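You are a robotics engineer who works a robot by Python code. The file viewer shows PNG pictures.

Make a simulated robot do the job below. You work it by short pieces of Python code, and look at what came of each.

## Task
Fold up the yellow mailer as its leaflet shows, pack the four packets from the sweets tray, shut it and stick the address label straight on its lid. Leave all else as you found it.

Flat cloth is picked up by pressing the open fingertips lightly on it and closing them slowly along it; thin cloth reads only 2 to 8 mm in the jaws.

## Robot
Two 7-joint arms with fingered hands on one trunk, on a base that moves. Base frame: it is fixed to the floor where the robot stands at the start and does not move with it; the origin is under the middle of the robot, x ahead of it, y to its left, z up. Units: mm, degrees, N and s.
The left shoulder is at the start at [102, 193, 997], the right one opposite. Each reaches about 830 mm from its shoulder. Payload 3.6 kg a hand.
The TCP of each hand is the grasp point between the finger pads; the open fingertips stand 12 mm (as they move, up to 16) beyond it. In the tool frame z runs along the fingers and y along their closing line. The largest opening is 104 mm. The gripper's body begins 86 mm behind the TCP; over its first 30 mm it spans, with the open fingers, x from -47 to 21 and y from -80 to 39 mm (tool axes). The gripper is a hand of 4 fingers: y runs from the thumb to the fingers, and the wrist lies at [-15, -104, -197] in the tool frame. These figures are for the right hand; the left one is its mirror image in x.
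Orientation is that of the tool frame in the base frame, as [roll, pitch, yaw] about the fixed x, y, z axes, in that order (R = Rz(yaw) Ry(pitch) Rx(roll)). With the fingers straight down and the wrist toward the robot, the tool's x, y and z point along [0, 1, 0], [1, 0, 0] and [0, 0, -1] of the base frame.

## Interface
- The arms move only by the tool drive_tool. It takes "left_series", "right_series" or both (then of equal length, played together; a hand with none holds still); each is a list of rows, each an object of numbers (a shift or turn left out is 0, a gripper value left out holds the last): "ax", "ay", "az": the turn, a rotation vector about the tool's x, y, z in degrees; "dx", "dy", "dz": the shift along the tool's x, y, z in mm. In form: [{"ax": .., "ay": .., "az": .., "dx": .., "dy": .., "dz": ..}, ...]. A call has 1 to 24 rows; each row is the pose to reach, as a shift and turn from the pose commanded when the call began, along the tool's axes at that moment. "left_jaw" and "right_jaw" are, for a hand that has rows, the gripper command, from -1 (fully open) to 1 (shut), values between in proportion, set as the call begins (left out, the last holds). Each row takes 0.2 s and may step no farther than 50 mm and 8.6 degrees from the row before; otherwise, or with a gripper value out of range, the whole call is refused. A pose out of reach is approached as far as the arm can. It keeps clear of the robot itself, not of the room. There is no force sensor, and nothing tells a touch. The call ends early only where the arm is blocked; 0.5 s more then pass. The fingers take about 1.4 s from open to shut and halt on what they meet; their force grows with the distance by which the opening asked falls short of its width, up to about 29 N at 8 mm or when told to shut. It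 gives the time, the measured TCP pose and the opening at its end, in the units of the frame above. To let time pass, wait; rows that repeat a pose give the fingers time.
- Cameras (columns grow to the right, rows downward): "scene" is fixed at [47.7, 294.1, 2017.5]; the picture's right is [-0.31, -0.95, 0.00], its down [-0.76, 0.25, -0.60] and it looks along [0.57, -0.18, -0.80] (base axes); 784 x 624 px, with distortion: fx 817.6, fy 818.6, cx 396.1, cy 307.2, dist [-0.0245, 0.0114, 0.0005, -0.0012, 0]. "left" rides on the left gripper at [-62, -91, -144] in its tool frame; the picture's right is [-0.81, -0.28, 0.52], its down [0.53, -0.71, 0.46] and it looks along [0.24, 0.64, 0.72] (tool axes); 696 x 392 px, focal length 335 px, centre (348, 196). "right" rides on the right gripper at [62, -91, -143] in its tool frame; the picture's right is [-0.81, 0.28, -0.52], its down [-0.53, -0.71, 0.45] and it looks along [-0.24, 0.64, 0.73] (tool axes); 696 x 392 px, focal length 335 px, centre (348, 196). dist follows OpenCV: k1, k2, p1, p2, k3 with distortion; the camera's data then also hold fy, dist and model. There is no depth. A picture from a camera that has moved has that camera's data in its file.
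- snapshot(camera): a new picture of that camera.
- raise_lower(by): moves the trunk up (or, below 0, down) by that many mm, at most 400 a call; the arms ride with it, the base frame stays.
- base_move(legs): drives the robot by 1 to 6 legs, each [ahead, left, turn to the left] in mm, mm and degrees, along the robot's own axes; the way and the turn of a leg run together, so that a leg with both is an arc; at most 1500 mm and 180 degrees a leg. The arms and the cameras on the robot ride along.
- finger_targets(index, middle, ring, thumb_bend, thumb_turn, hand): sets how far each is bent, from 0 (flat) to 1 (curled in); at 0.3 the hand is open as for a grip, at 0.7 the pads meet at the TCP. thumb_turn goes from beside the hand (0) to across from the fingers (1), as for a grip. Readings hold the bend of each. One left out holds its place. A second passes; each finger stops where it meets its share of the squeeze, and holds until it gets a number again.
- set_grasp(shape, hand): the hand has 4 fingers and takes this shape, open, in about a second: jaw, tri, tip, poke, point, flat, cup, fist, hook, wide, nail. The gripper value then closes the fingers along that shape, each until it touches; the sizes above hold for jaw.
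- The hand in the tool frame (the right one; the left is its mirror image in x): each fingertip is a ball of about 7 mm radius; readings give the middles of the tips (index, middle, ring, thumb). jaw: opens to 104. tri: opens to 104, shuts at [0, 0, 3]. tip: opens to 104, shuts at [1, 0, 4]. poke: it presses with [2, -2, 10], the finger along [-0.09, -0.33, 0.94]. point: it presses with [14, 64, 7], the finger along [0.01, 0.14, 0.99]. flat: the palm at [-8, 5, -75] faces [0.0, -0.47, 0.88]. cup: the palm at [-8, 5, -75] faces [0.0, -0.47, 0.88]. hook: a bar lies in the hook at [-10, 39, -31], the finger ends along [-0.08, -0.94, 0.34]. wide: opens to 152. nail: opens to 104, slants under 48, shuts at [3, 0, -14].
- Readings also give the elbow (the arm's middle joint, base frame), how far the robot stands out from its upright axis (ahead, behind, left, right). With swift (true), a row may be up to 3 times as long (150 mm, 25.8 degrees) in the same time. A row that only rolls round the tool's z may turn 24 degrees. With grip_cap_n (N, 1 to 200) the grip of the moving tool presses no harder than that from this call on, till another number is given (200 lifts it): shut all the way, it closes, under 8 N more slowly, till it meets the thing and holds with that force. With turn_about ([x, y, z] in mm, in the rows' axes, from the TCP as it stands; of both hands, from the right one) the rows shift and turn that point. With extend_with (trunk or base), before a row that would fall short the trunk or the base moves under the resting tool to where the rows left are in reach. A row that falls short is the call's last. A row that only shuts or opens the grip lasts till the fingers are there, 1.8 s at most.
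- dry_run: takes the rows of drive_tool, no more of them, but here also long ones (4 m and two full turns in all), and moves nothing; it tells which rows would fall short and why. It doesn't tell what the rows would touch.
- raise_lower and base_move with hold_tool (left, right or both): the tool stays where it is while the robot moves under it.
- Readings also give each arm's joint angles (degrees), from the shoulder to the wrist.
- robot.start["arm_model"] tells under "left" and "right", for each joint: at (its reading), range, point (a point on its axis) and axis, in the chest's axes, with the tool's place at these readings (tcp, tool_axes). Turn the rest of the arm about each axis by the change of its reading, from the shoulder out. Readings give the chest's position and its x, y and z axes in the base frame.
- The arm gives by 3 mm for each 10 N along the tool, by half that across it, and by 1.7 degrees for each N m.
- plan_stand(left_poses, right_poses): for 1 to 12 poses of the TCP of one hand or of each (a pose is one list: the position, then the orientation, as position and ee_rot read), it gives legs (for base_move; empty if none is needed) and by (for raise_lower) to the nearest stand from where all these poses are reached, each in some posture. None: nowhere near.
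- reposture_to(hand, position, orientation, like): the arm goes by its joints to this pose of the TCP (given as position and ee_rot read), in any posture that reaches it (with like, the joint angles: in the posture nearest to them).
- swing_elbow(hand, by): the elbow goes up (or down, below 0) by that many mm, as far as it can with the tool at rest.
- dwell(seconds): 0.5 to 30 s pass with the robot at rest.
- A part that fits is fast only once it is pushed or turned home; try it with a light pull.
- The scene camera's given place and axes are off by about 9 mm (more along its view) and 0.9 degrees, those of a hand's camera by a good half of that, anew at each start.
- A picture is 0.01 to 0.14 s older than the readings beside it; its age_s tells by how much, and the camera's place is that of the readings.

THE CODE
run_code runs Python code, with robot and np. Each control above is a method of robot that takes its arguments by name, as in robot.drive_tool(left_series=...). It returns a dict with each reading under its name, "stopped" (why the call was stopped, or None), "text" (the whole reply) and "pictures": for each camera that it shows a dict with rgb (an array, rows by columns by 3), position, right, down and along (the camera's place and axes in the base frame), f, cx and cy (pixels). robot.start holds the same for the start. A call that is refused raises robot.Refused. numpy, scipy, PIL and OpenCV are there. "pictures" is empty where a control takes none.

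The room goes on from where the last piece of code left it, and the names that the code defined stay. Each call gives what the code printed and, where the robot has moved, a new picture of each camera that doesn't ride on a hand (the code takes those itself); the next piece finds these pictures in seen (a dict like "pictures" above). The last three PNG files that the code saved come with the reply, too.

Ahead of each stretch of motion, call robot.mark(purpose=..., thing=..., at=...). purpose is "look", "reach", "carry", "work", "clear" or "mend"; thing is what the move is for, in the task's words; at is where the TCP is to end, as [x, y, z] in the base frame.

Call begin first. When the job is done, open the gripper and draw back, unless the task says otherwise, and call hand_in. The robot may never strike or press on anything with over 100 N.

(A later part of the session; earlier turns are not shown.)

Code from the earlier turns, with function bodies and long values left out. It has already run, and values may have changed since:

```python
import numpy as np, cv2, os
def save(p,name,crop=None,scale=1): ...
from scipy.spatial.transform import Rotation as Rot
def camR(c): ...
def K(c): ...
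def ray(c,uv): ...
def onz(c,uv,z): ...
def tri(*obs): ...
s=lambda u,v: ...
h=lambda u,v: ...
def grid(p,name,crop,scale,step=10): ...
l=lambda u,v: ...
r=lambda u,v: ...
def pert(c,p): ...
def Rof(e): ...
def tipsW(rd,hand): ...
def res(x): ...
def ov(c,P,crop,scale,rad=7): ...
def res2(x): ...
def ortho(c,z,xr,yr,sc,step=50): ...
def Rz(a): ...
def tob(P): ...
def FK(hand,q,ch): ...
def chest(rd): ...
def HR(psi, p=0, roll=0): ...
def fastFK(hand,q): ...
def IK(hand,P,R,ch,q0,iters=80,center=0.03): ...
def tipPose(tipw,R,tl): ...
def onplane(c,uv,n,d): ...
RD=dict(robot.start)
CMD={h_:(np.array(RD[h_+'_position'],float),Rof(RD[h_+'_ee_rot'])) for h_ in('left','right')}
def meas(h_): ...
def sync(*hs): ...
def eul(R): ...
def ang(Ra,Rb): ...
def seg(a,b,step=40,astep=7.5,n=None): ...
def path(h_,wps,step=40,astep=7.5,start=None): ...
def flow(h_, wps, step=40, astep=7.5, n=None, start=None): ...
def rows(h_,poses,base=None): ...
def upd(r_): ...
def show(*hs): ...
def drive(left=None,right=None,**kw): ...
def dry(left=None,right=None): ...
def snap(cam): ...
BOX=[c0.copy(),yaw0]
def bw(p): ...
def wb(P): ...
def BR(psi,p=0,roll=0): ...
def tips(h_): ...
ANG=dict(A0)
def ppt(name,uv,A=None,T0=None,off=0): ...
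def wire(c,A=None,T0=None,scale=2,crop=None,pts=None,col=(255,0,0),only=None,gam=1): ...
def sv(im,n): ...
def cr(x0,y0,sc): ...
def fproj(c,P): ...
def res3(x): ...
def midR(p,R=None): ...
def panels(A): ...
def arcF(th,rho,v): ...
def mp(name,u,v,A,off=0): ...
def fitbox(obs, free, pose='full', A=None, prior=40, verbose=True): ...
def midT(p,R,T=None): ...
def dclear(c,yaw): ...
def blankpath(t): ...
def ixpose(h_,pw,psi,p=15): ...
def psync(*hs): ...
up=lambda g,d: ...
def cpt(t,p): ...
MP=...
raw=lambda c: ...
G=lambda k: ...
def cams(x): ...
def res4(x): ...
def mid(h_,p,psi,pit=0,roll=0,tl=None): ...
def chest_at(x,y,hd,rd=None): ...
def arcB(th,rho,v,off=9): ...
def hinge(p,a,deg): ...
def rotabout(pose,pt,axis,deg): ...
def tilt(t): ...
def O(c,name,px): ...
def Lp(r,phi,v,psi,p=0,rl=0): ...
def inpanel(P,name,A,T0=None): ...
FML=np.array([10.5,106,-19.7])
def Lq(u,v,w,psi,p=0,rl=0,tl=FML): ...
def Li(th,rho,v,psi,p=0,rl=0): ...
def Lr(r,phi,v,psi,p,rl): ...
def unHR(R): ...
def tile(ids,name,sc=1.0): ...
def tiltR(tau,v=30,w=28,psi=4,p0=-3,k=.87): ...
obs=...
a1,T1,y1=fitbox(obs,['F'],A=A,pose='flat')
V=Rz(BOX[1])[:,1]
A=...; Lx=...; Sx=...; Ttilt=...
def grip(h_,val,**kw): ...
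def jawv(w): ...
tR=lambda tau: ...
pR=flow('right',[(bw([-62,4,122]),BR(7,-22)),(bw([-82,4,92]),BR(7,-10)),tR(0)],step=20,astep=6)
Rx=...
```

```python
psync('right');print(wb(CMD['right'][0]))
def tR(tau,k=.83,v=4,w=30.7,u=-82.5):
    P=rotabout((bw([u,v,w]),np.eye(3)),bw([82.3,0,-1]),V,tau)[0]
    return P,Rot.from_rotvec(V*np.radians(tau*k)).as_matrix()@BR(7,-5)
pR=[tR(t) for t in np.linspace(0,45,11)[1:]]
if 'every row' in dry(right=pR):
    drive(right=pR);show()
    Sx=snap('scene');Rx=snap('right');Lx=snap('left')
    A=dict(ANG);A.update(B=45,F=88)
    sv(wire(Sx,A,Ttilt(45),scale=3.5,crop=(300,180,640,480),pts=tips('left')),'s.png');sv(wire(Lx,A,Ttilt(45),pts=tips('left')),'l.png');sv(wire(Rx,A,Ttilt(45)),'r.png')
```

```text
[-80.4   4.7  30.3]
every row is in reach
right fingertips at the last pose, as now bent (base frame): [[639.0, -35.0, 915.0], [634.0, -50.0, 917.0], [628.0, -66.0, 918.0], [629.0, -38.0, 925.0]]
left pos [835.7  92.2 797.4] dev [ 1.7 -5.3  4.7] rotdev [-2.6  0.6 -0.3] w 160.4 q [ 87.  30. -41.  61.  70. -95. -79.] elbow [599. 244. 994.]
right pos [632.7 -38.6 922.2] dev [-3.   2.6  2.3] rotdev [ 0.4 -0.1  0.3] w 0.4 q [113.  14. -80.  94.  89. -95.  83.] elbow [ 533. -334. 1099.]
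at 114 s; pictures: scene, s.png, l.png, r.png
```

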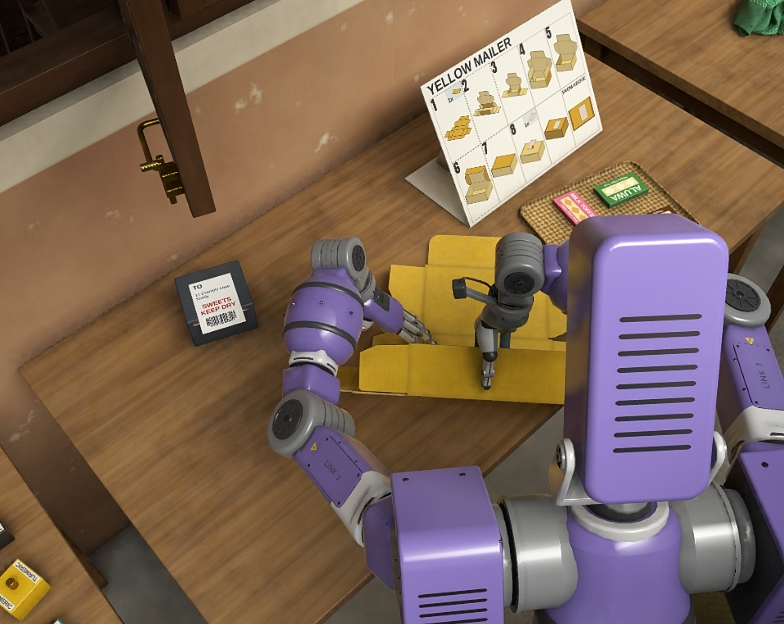

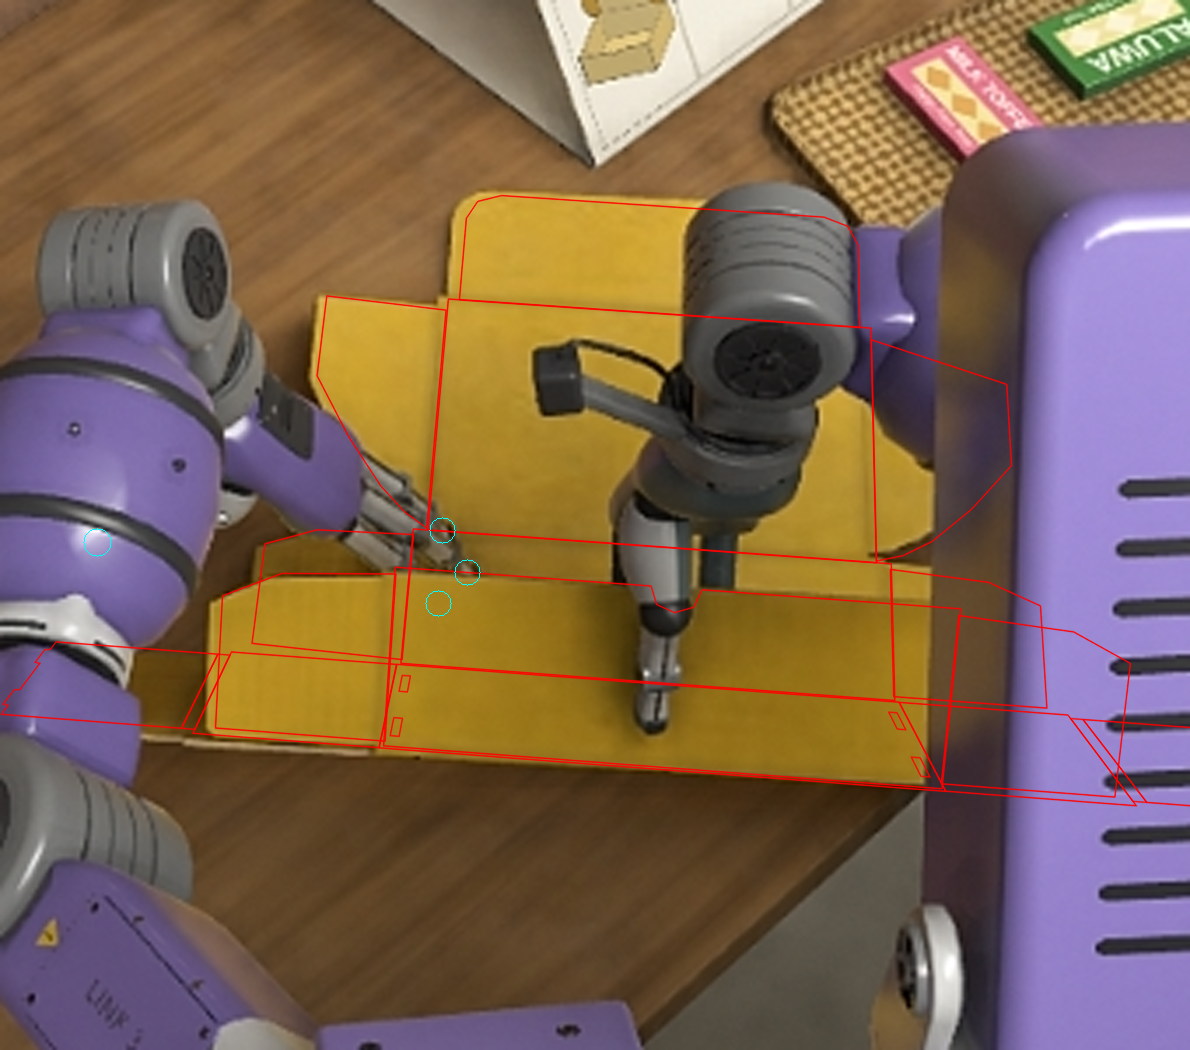

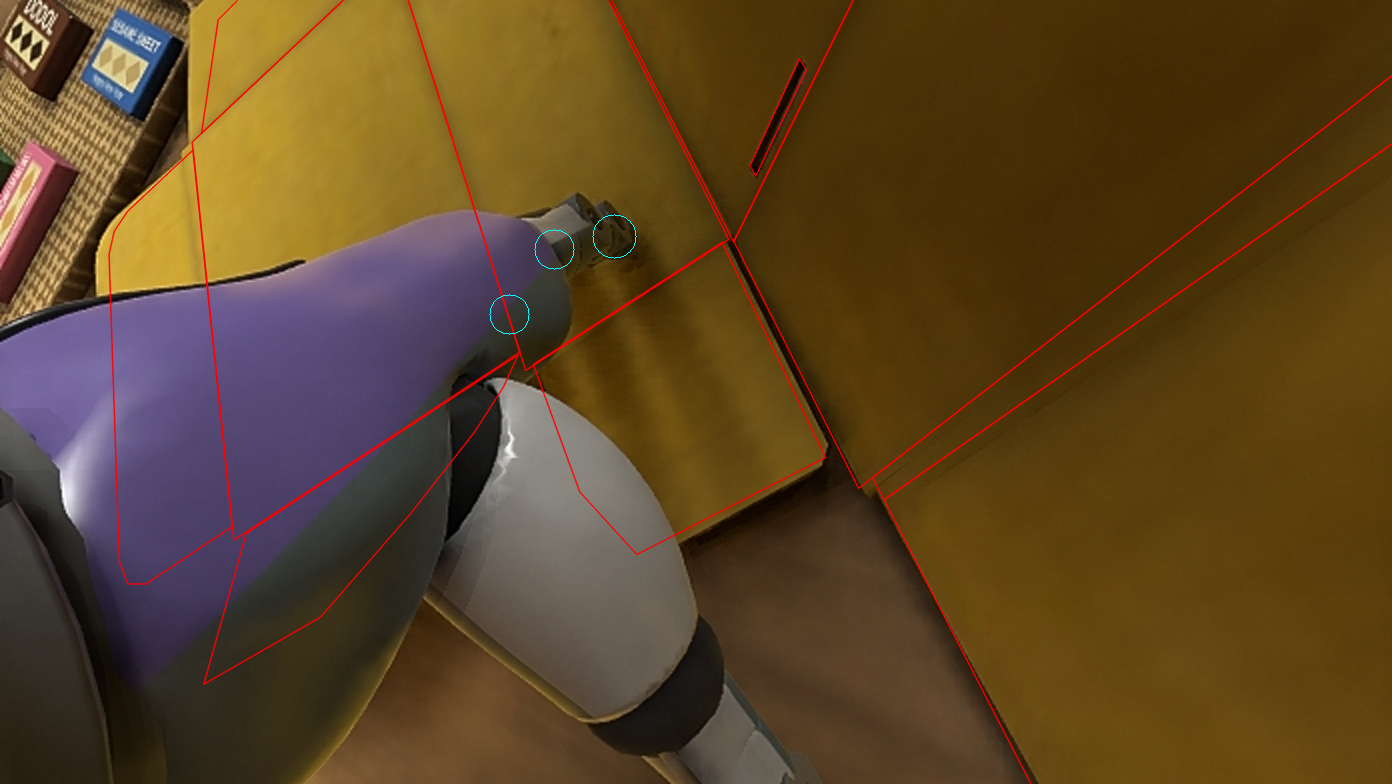

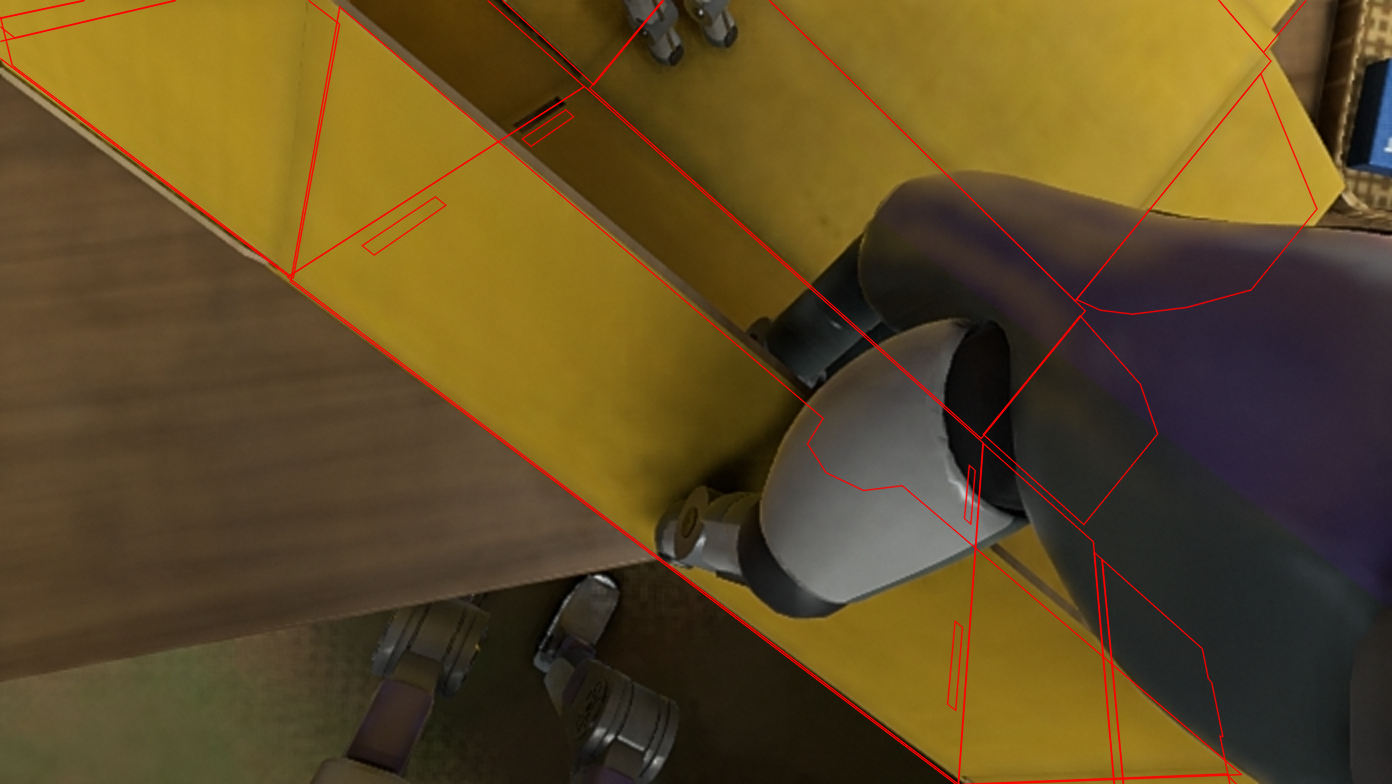

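```python
print(wb(Lx['position']),wb(RD['left_elbow']))
def tR2(tau):
    k=(45*.83+(tau-45)*.62)/tau;return tR(tau,k=k,v=4-(tau-45)*.0)
pR=[tR2(t) for t in np.linspace(45,77,9)[1:]]
q,e,pts=IK('right',*pR[-1],chest(RD),RD['right_joint angles']);print(np.round(q),e,unHR(pR[-1][1]))
if 'every row' in dry(right=pR):
    robot.mark(purpose='work',thing='yellow mailer: fold the back crease',at=list(pR[-1][0]))
    drive(right=pR);show()
    Sx=snap('scene');Rx=snap('right');Lx=snap('left')
    A=dict(ANG);A.update(B=77,F=88)
    sv(wire(Sx,A,Ttilt(77),scale=3.5,crop=(240,180,580,480),pts=tips('left')),'s.png');sv(wire(Lx,A,Ttilt(77),pts=tips('left')),'l.png');sv(wire(Rx,A,Ttilt(77)),'r.png')
```

```text
[ 57.1 239.  174.7] [-159.2  251.3  212.5]
[ 120.   -0.  -87.   40.  109. -104.   49.] 2.8572129288358365e-13 (np.float64(-8.7), np.float64(-61.4), np.float64(12.4))
every row is in reach
right fingertips at the last pose, as now bent (base frame): [[717.0, -68.0, 944.0], [713.0, -84.0, 945.0], [708.0, -100.0, 946.0], [711.0, -73.0, 956.0]]
left pos [835.6  92.5 796.9] dev [ 1.6 -5.   4.2] rotdev [-2.4  0.4 -0.2] w 160.4 q [ 87.  30. -41.  61.  70. -95. -79.] elbow [599. 244. 994.]
right pos [717.2 -73.5 951.5] dev [0.8 2.6 2.8] rotdev [ 0.4 -0.1  0.4] w 0.2 q [ 116.   -1.  -77.   40.  100. -108.   49.] elbow [ 551. -251. 1115.]
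at 116 s; pictures: scene, s.png, l.png, r.png
```

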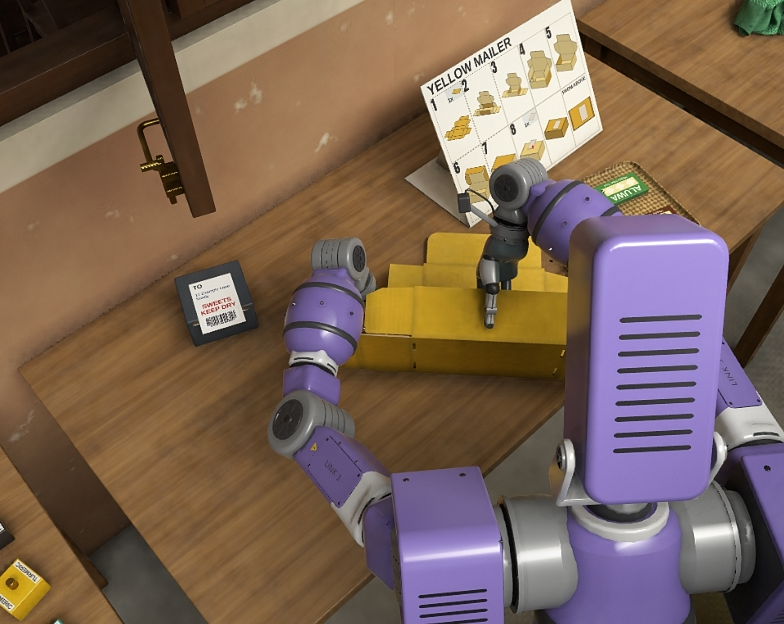

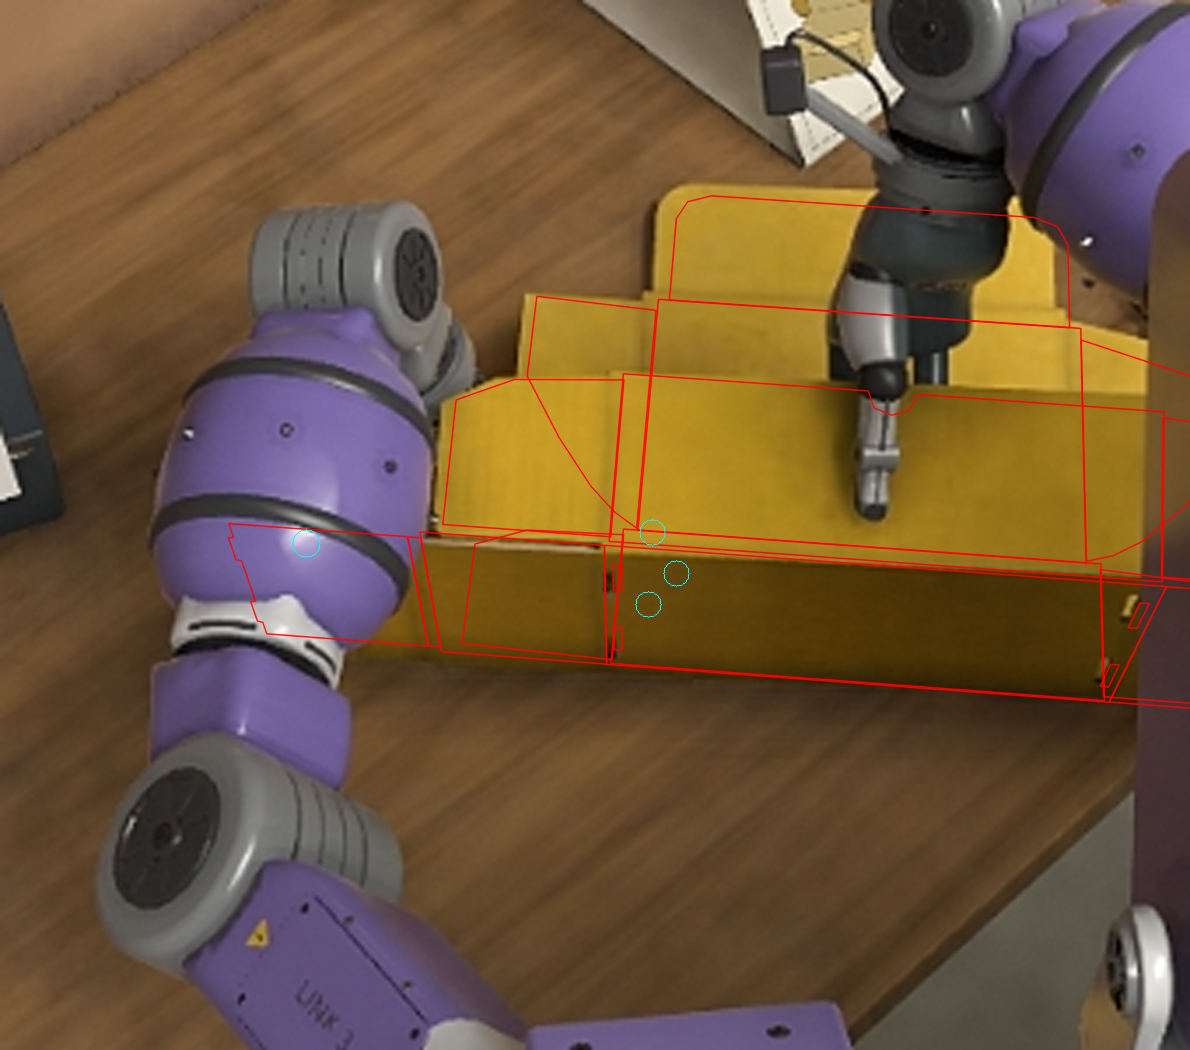

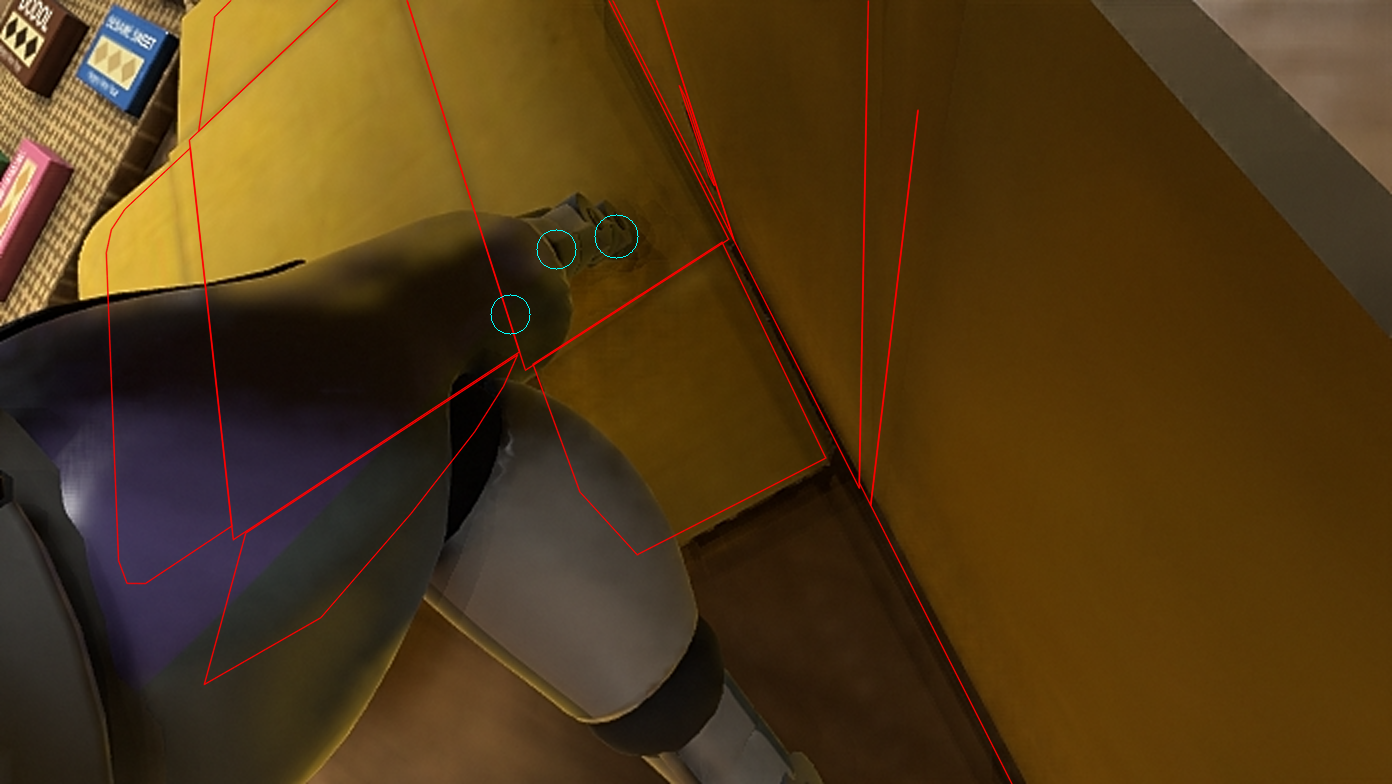

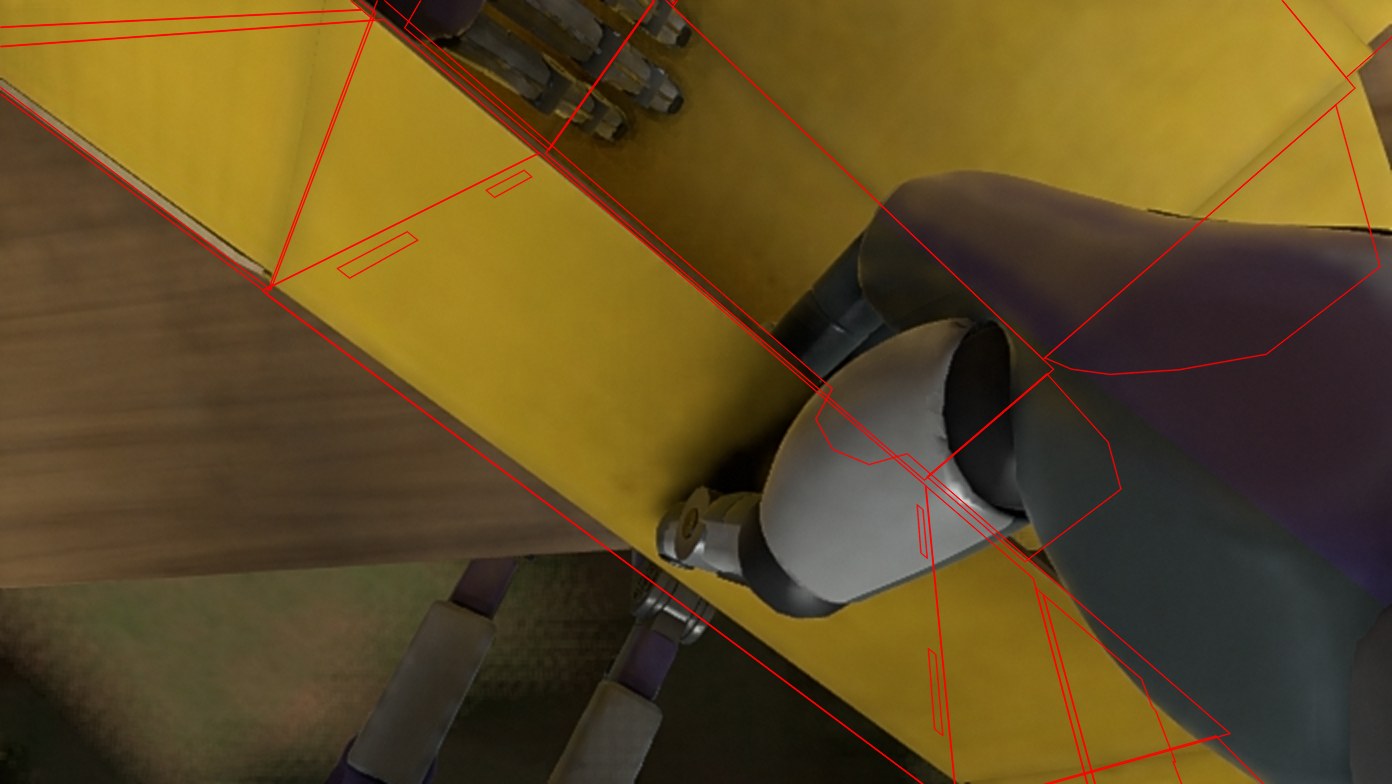

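```python
pR=[tR2(t) for t in np.linspace(77,45,7)[1:]]+[tR(41)]
B0=[BOX[0].copy(),BOX[1]]
def tRn(tau,s,c1=np.array([668.,-15,782]),y1=3.):
    # s: 0 old place .. 1 new place
    yaw=B0[1]+(y1-B0[1])*s;pin0=B0[0]+Rz(B0[1])@[-82.5,4,0];pin1=c1+Rz(y1)@[-82.5,4,0];c=pin0+(pin1-pin0)*s-Rz(yaw)@[-82.5,4,0]
    Vv=Rz(yaw)[:,1];P=rotabout((c+Rz(yaw)@[-83.5,4,30.7],np.eye(3)),c+Rz(yaw)@[82.3,0,-1],Vv,tau)[0]
    return P,Rot.from_rotvec(Vv*np.radians(tau*.83)).as_matrix()@HR(yaw+7,-5+3*s)
pR2=[tRn(t,s) for t,s in[(35,0),(29,0),(23,.05),(18,.16),(14,.3),(10,.45),(7,.6),(5,.75),(3.5,.88),(2,.97),(1,1),(0,1)]]
psync('left')
hov=tipPose([815,135,880],HR(-95,-8),FML)
pL=flow('left',[Lq(133,112,30,-87,-19,0),Lq(120,175,70,-80,-14,0),hov],step=24)
print(len(pL))
ok='every row' in dry(right=pR+pR2) and 'every row' in dry(left=pL)
if ok:
    robot.mark(purpose='carry',thing='yellow mailer: lay the base flat again',at=list(pR2[-1][0]))
    drive(right=pR+[pR[-1]]*3+pR2,left=[CMD['left']]*len(pR)+pL);show()
    BOX[0]=np.array([668.,-15,782]);BOX[1]=3.
    Sx=snap('scene');Rx=snap('right');Lx=snap('left')
    A=dict(ANG);A.update(B=38,F=88)
    sv(wire(Sx,A,scale=3.5,crop=(240,180,580,480),pts=tips('left')),'s.png');sv(wire(Lx,A,pts=tips('left')),'l.png');sv(wire(Rx,A),'r.png')
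```

```text
8
every row is in reach
right fingertips at the last pose, as now bent (base frame): [[588.0, -9.0, 810.0], [589.0, -24.0, 812.0], [591.0, -43.0, 814.0], [577.0, -15.0, 813.0]]
every row is in reach
left fingertips at the last pose, as now bent (base frame): [[793.0, 151.0, 882.0], [814.0, 135.0, 880.0], [837.0, 145.0, 880.0], [819.0, 324.0, 888.0]]
left pos [814.5 247.3 870.9] dev [ 0.6  4.1 -4.3] rotdev [ 0.2  0.1 -0.4] w 160.4 q [  82.   51.  -28.   66.   84. -101.  -78.] elbow [ 555.  347. 1018.]
right pos [584.1 -15.5 814.6] dev [-0.3 -0.1  1.9] rotdev [-0.2  0.2 -0. ] w 0.1 q [ 113.   13. -108.  127.   37.  -83.  100.] elbow [ 532. -324. 1081.]
at 122 s; pictures: scene, s.png, l.png, r.png
```

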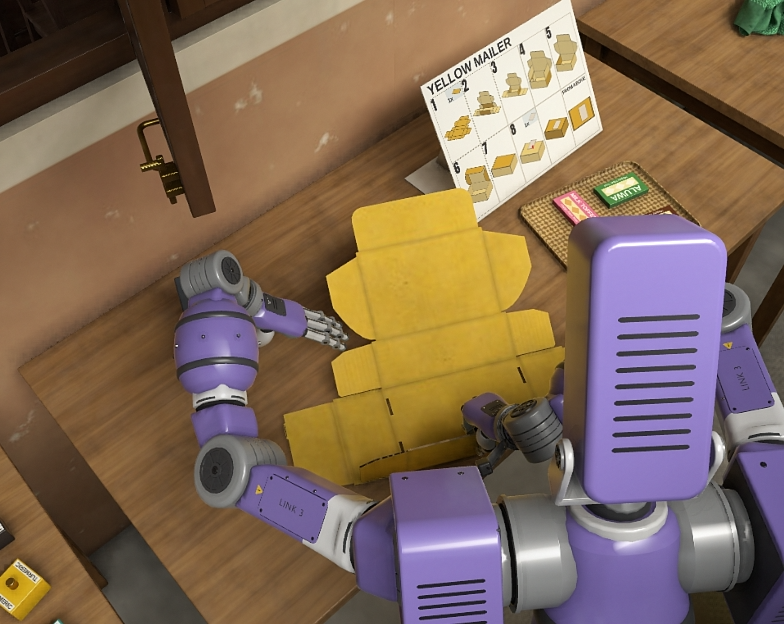

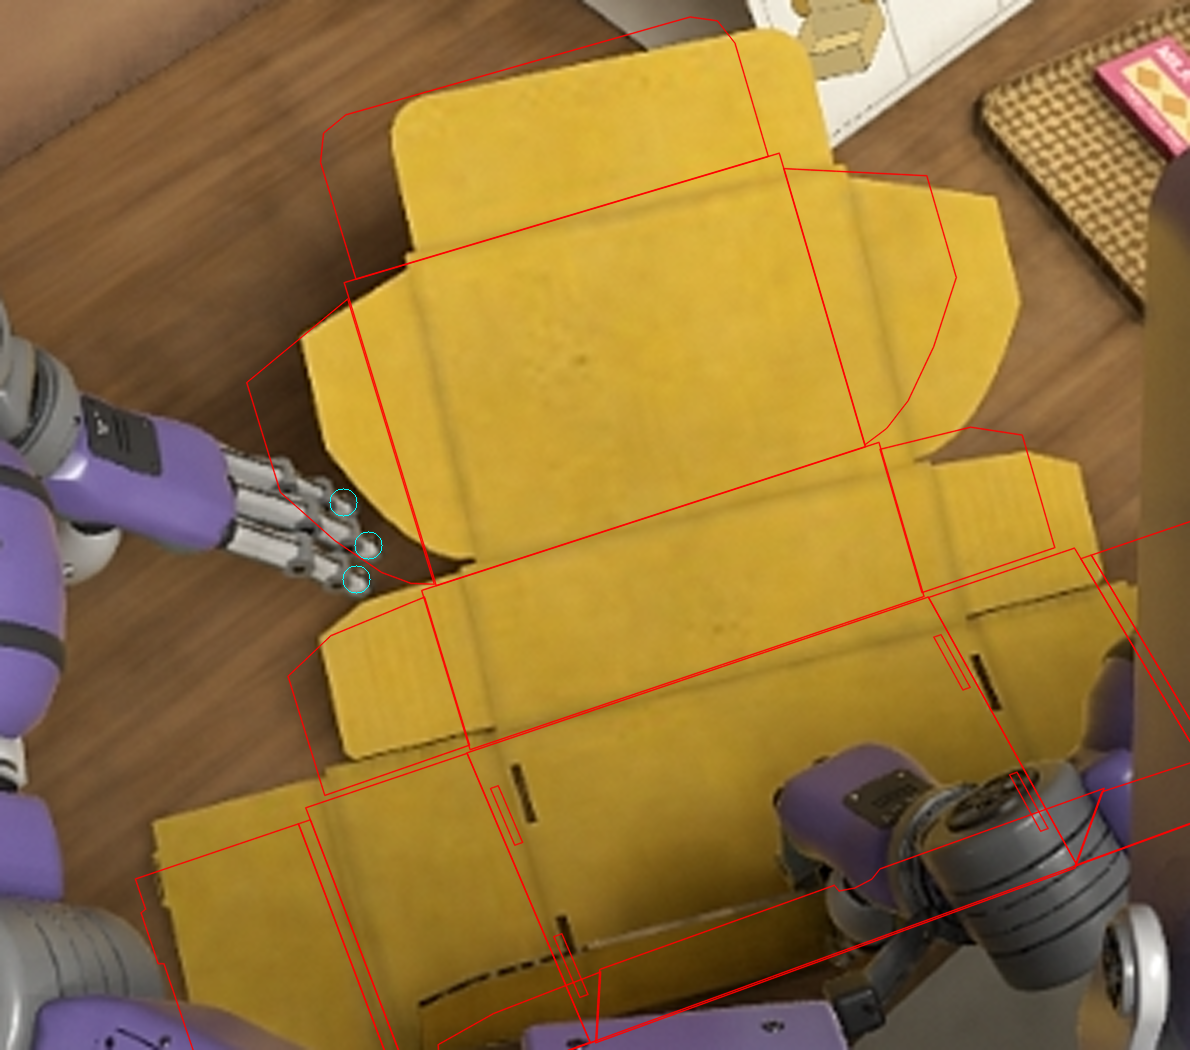

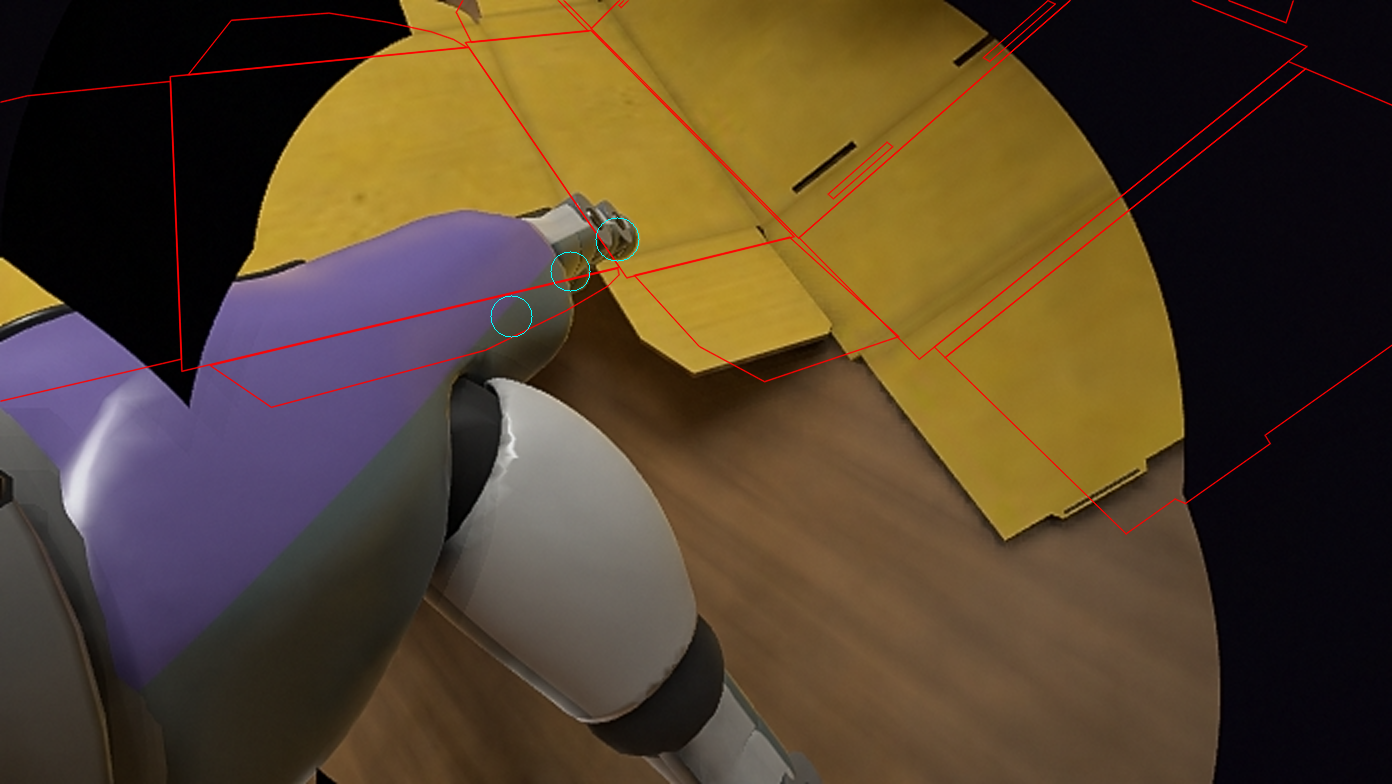

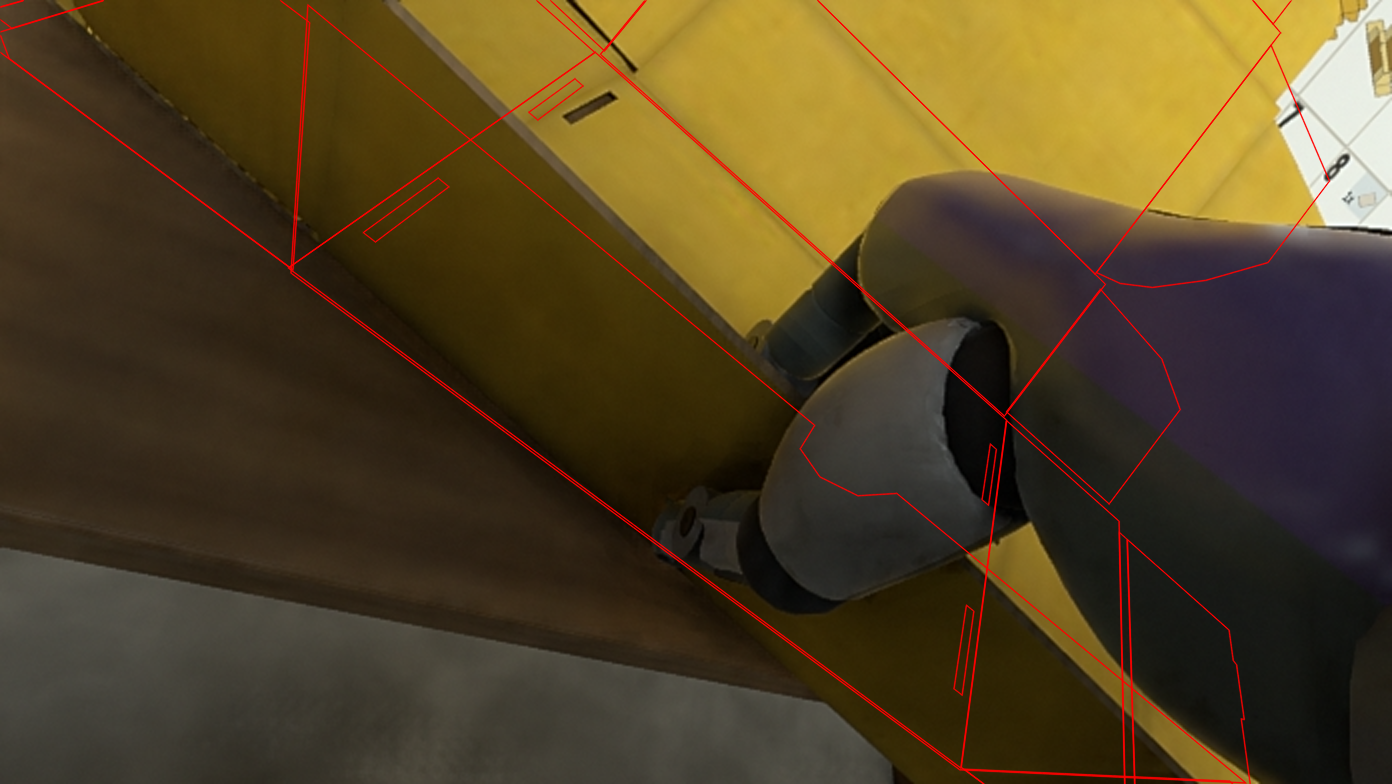

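```python
s6=cr(240,180,3.5)
obs=[O(Sx,n,s6(*p)) for n,p in dict(slotLB=(524,793),cLB=(495,729),lidL=(473,560),lidLtop=(406,255),lidRtop=(846,166),wingL1=(299,337),wingL2=(326,447),wingR1=(995,198),wingR2=(1019,302),earLB=(320,636),flapLB=(153,821),sideLB=(325,768),cRB=(967,618),slotRB=(987,682),earRB=(1077,463),frontL=(586,948)).items()]
obs+=[O(Rx,'slotLB',h(590,108)),O(Rx,'cLB',h(636,72)),O(Rx,'lidRtop',h(1276,105)),O(Lx,'slotLB',h(824,167)),O(Lx,'flapLB',h(1005,541)),O(Lx,'sideLB',h(851,360)),O(Lx,'earLB',h(695,373))]
a1,T1,y1=fitbox(obs,['F','B','lid','wL','wR','eBL','eBR'],A=A)
BOX[0]=np.r_[T1[0][:2],782.];BOX[1]=y1;U=Rz(BOX[1])[:,0];V=Rz(BOX[1])[:,1]
sv(wire(Sx,a1,T1,scale=3.5,crop=(240,180,580,480),pts=tips('left')),'s.png')
print(wb(meas('right')[0]),[np.round(wb(t),1) for t in tips('left')])
```

```text
pos [663.7 -21.8 785.4] roll,pitch [-0.3  1.5] yaw -3.4 {'F': (86.3, 3.0), 'B': (30.8, 2.7), 'lid': (3.4, 3.1), 'wL': (31.6, 2.0), 'wR': (1.9, 3.7), 'eBL': (9.1, 1.8), 'eBR': (0.7, 4.8)}
res [0.6 1.  0.8 0.5 0.6 0.4 0.6 0.1 0.7 1.2 0.5 0.5 0.9 0.3 0.3 0.  2.2 1.5 5.3 2.1 2.6 2.5 0.1]
[-79.8   1.6  32.6] [array([119.4, 180. ,  99.7]), array([141.5, 169.4,  92.2]), array([164.5, 176.4,  98.9]), array([135.2, 353.8, 107. ])]
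at 122 s; pictures: s.png
```

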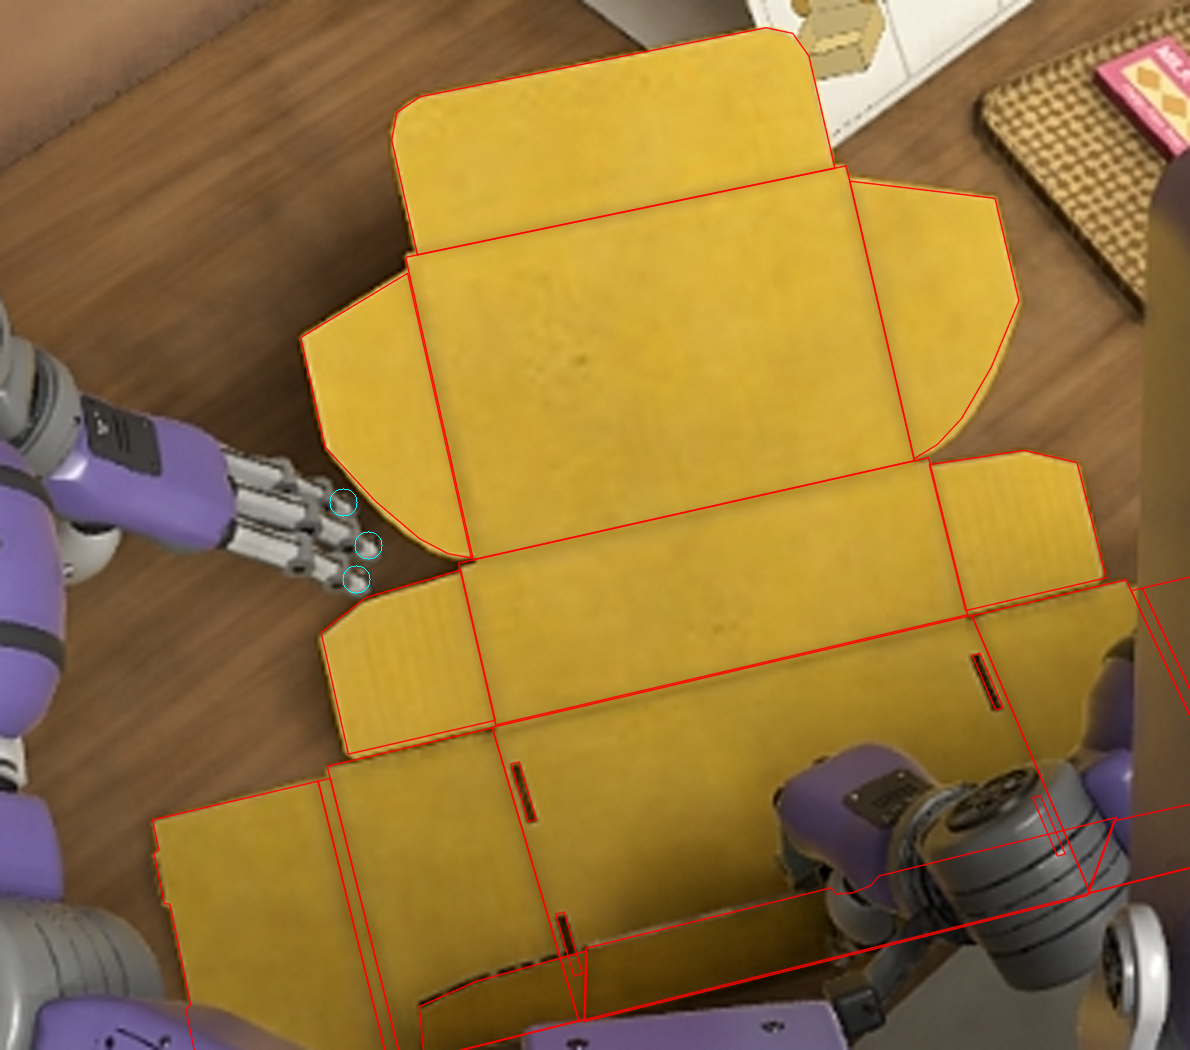

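```python
ANG.update(B=31,lid=3,wL=31,eBL=8,F=88)
psync('left','right')
W=[Lq(150,206,72,-86,-4,0),Lq(178,205,42,-82,4,0),Lq(186,150,25,-85,10,0),Lq(186,87,24,-88,10,0)]
pL=flow('left',W,step=17)
gR=(bw([-80,82,8]),BR(6,-3.5,-1))
pR=[CMD['right']]*2+flow('right',[(bw([-80,20,32]),BR(11,-3)),(bw([-80,70,28]),BR(7,-3.5)),(bw([-80,82,19]),BR(6,-3.5,-1))],step=18)+seg((bw([-80,82,19]),BR(6,-3.5,-1)),gR,n=3)
print(len(pL),len(pR))
if 'every row' in dry(left=pL) and 'every row' in dry(right=pR):
    robot.mark(purpose='reach',thing='yellow mailer: back wall',at=list(W[-1][0]))
    upd(robot.finger_targets(hand='left',thumb_turn=0.1))
    drive(left=pL);show('left');print(RD['left_bend'],[np.round(wb(t),1) for t in tips('left')])
    Sx=snap('scene');Lx=snap('left');Rx=snap('right')
    sv(wire(Sx,ANG,scale=3.5,crop=(240,180,580,480),pts=tips('left')),'s.png');sv(wire(Lx,ANG,pts=tips('left')),'l.png')
```

```text
14 10
every row is in reach
left fingertips at the last pose, as now bent (base frame): [[830.0, 66.0, 809.0], [853.0, 55.0, 804.0], [875.0, 63.0, 808.0], [845.0, 234.0, 761.0]]
every row is in reach
right fingertips at the last pose, as now bent (base frame): [[594.0, 72.0, 785.0], [592.0, 56.0, 789.0], [590.0, 39.0, 791.0], [581.0, 67.0, 787.0]]
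left pos [845.8 156.4 767.3] dev [-0.7  1.2 -0.9] rotdev [ 0.5  0.4 -0.5] w 168.0 q [ 80.  35. -23.  41.  87. -90. -92.] elbow [576. 278. 979.]
[0.0, 0.0, 0.0, 0.0, 0.13] [array([162. ,  98.3,  25.5]), array([184.8,  87.3,  21.2]), array([207.3,  97.3,  25.1]), array([ 65.8, 250.9,  52.7])]
at 126 s; pictures: scene, s.png, l.png
```

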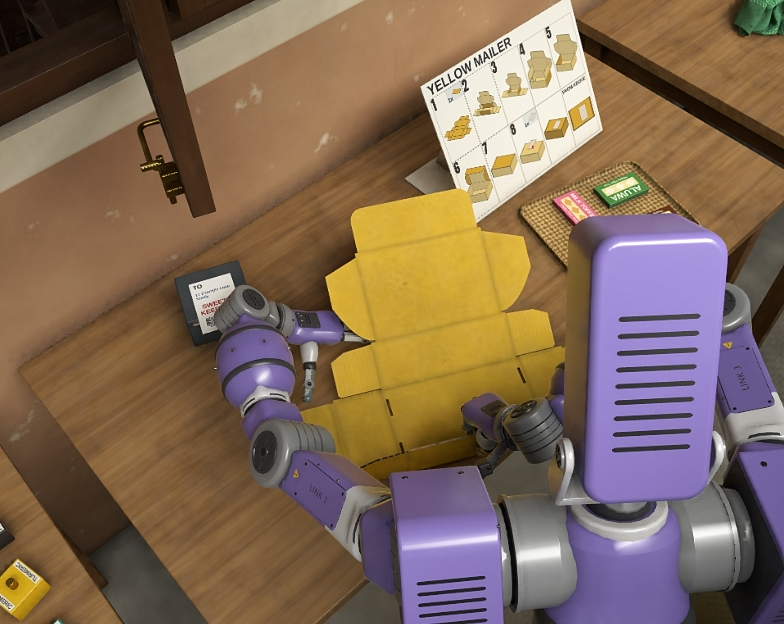

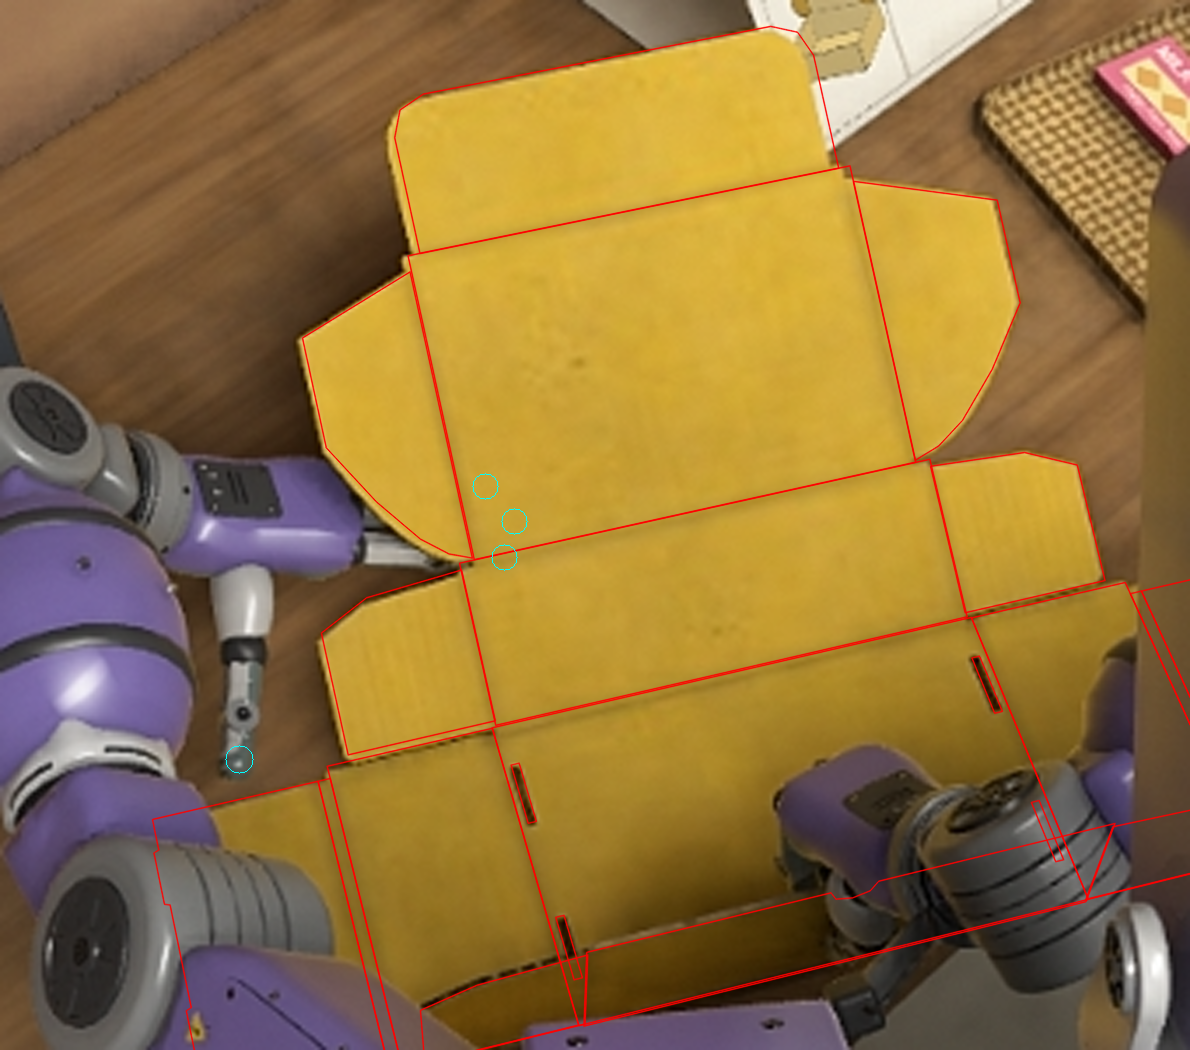

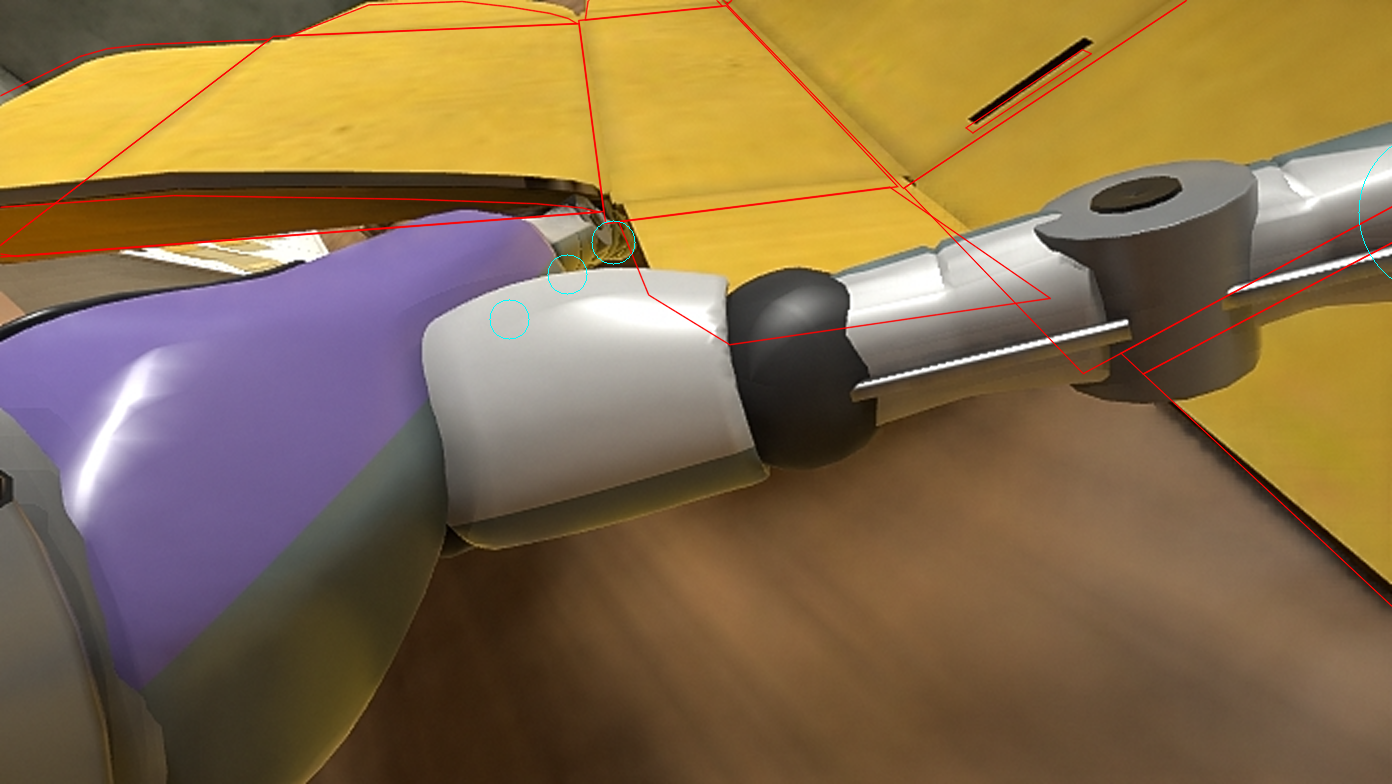

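```python
robot.mark(purpose='work',thing='yellow mailer: hold the base down',at=list(gR[0]))
drive(right=pR,right_jaw=-0.75);show('right');print([np.round(wb(t),1) for t in tips('right')])
Rx=snap('right');sv(wire(Rx,ANG),'r.png');Sx=snap('scene');sv(wire(Sx,ANG,scale=3.5,crop=(240,180,580,480),pts=tips('left')),'s.png')
```

```text
right pos [588.5  66.7 795.2] dev [-0.2  1.9  5.2] rotdev [ 0.1 -1.2  0.2] w 91.6 q [ 100.   -3. -101.  111.   33.  -95.   99.] elbow [ 536. -234. 1017.]
[array([-29.8,  95.5,   7.6]), array([-27.4,  78.9,   7.8]), array([-24.8,  62. ,  10.8]), array([-134.5,   77.8,   12. ])]
at 130 s; pictures: scene, r.png, s.png
```

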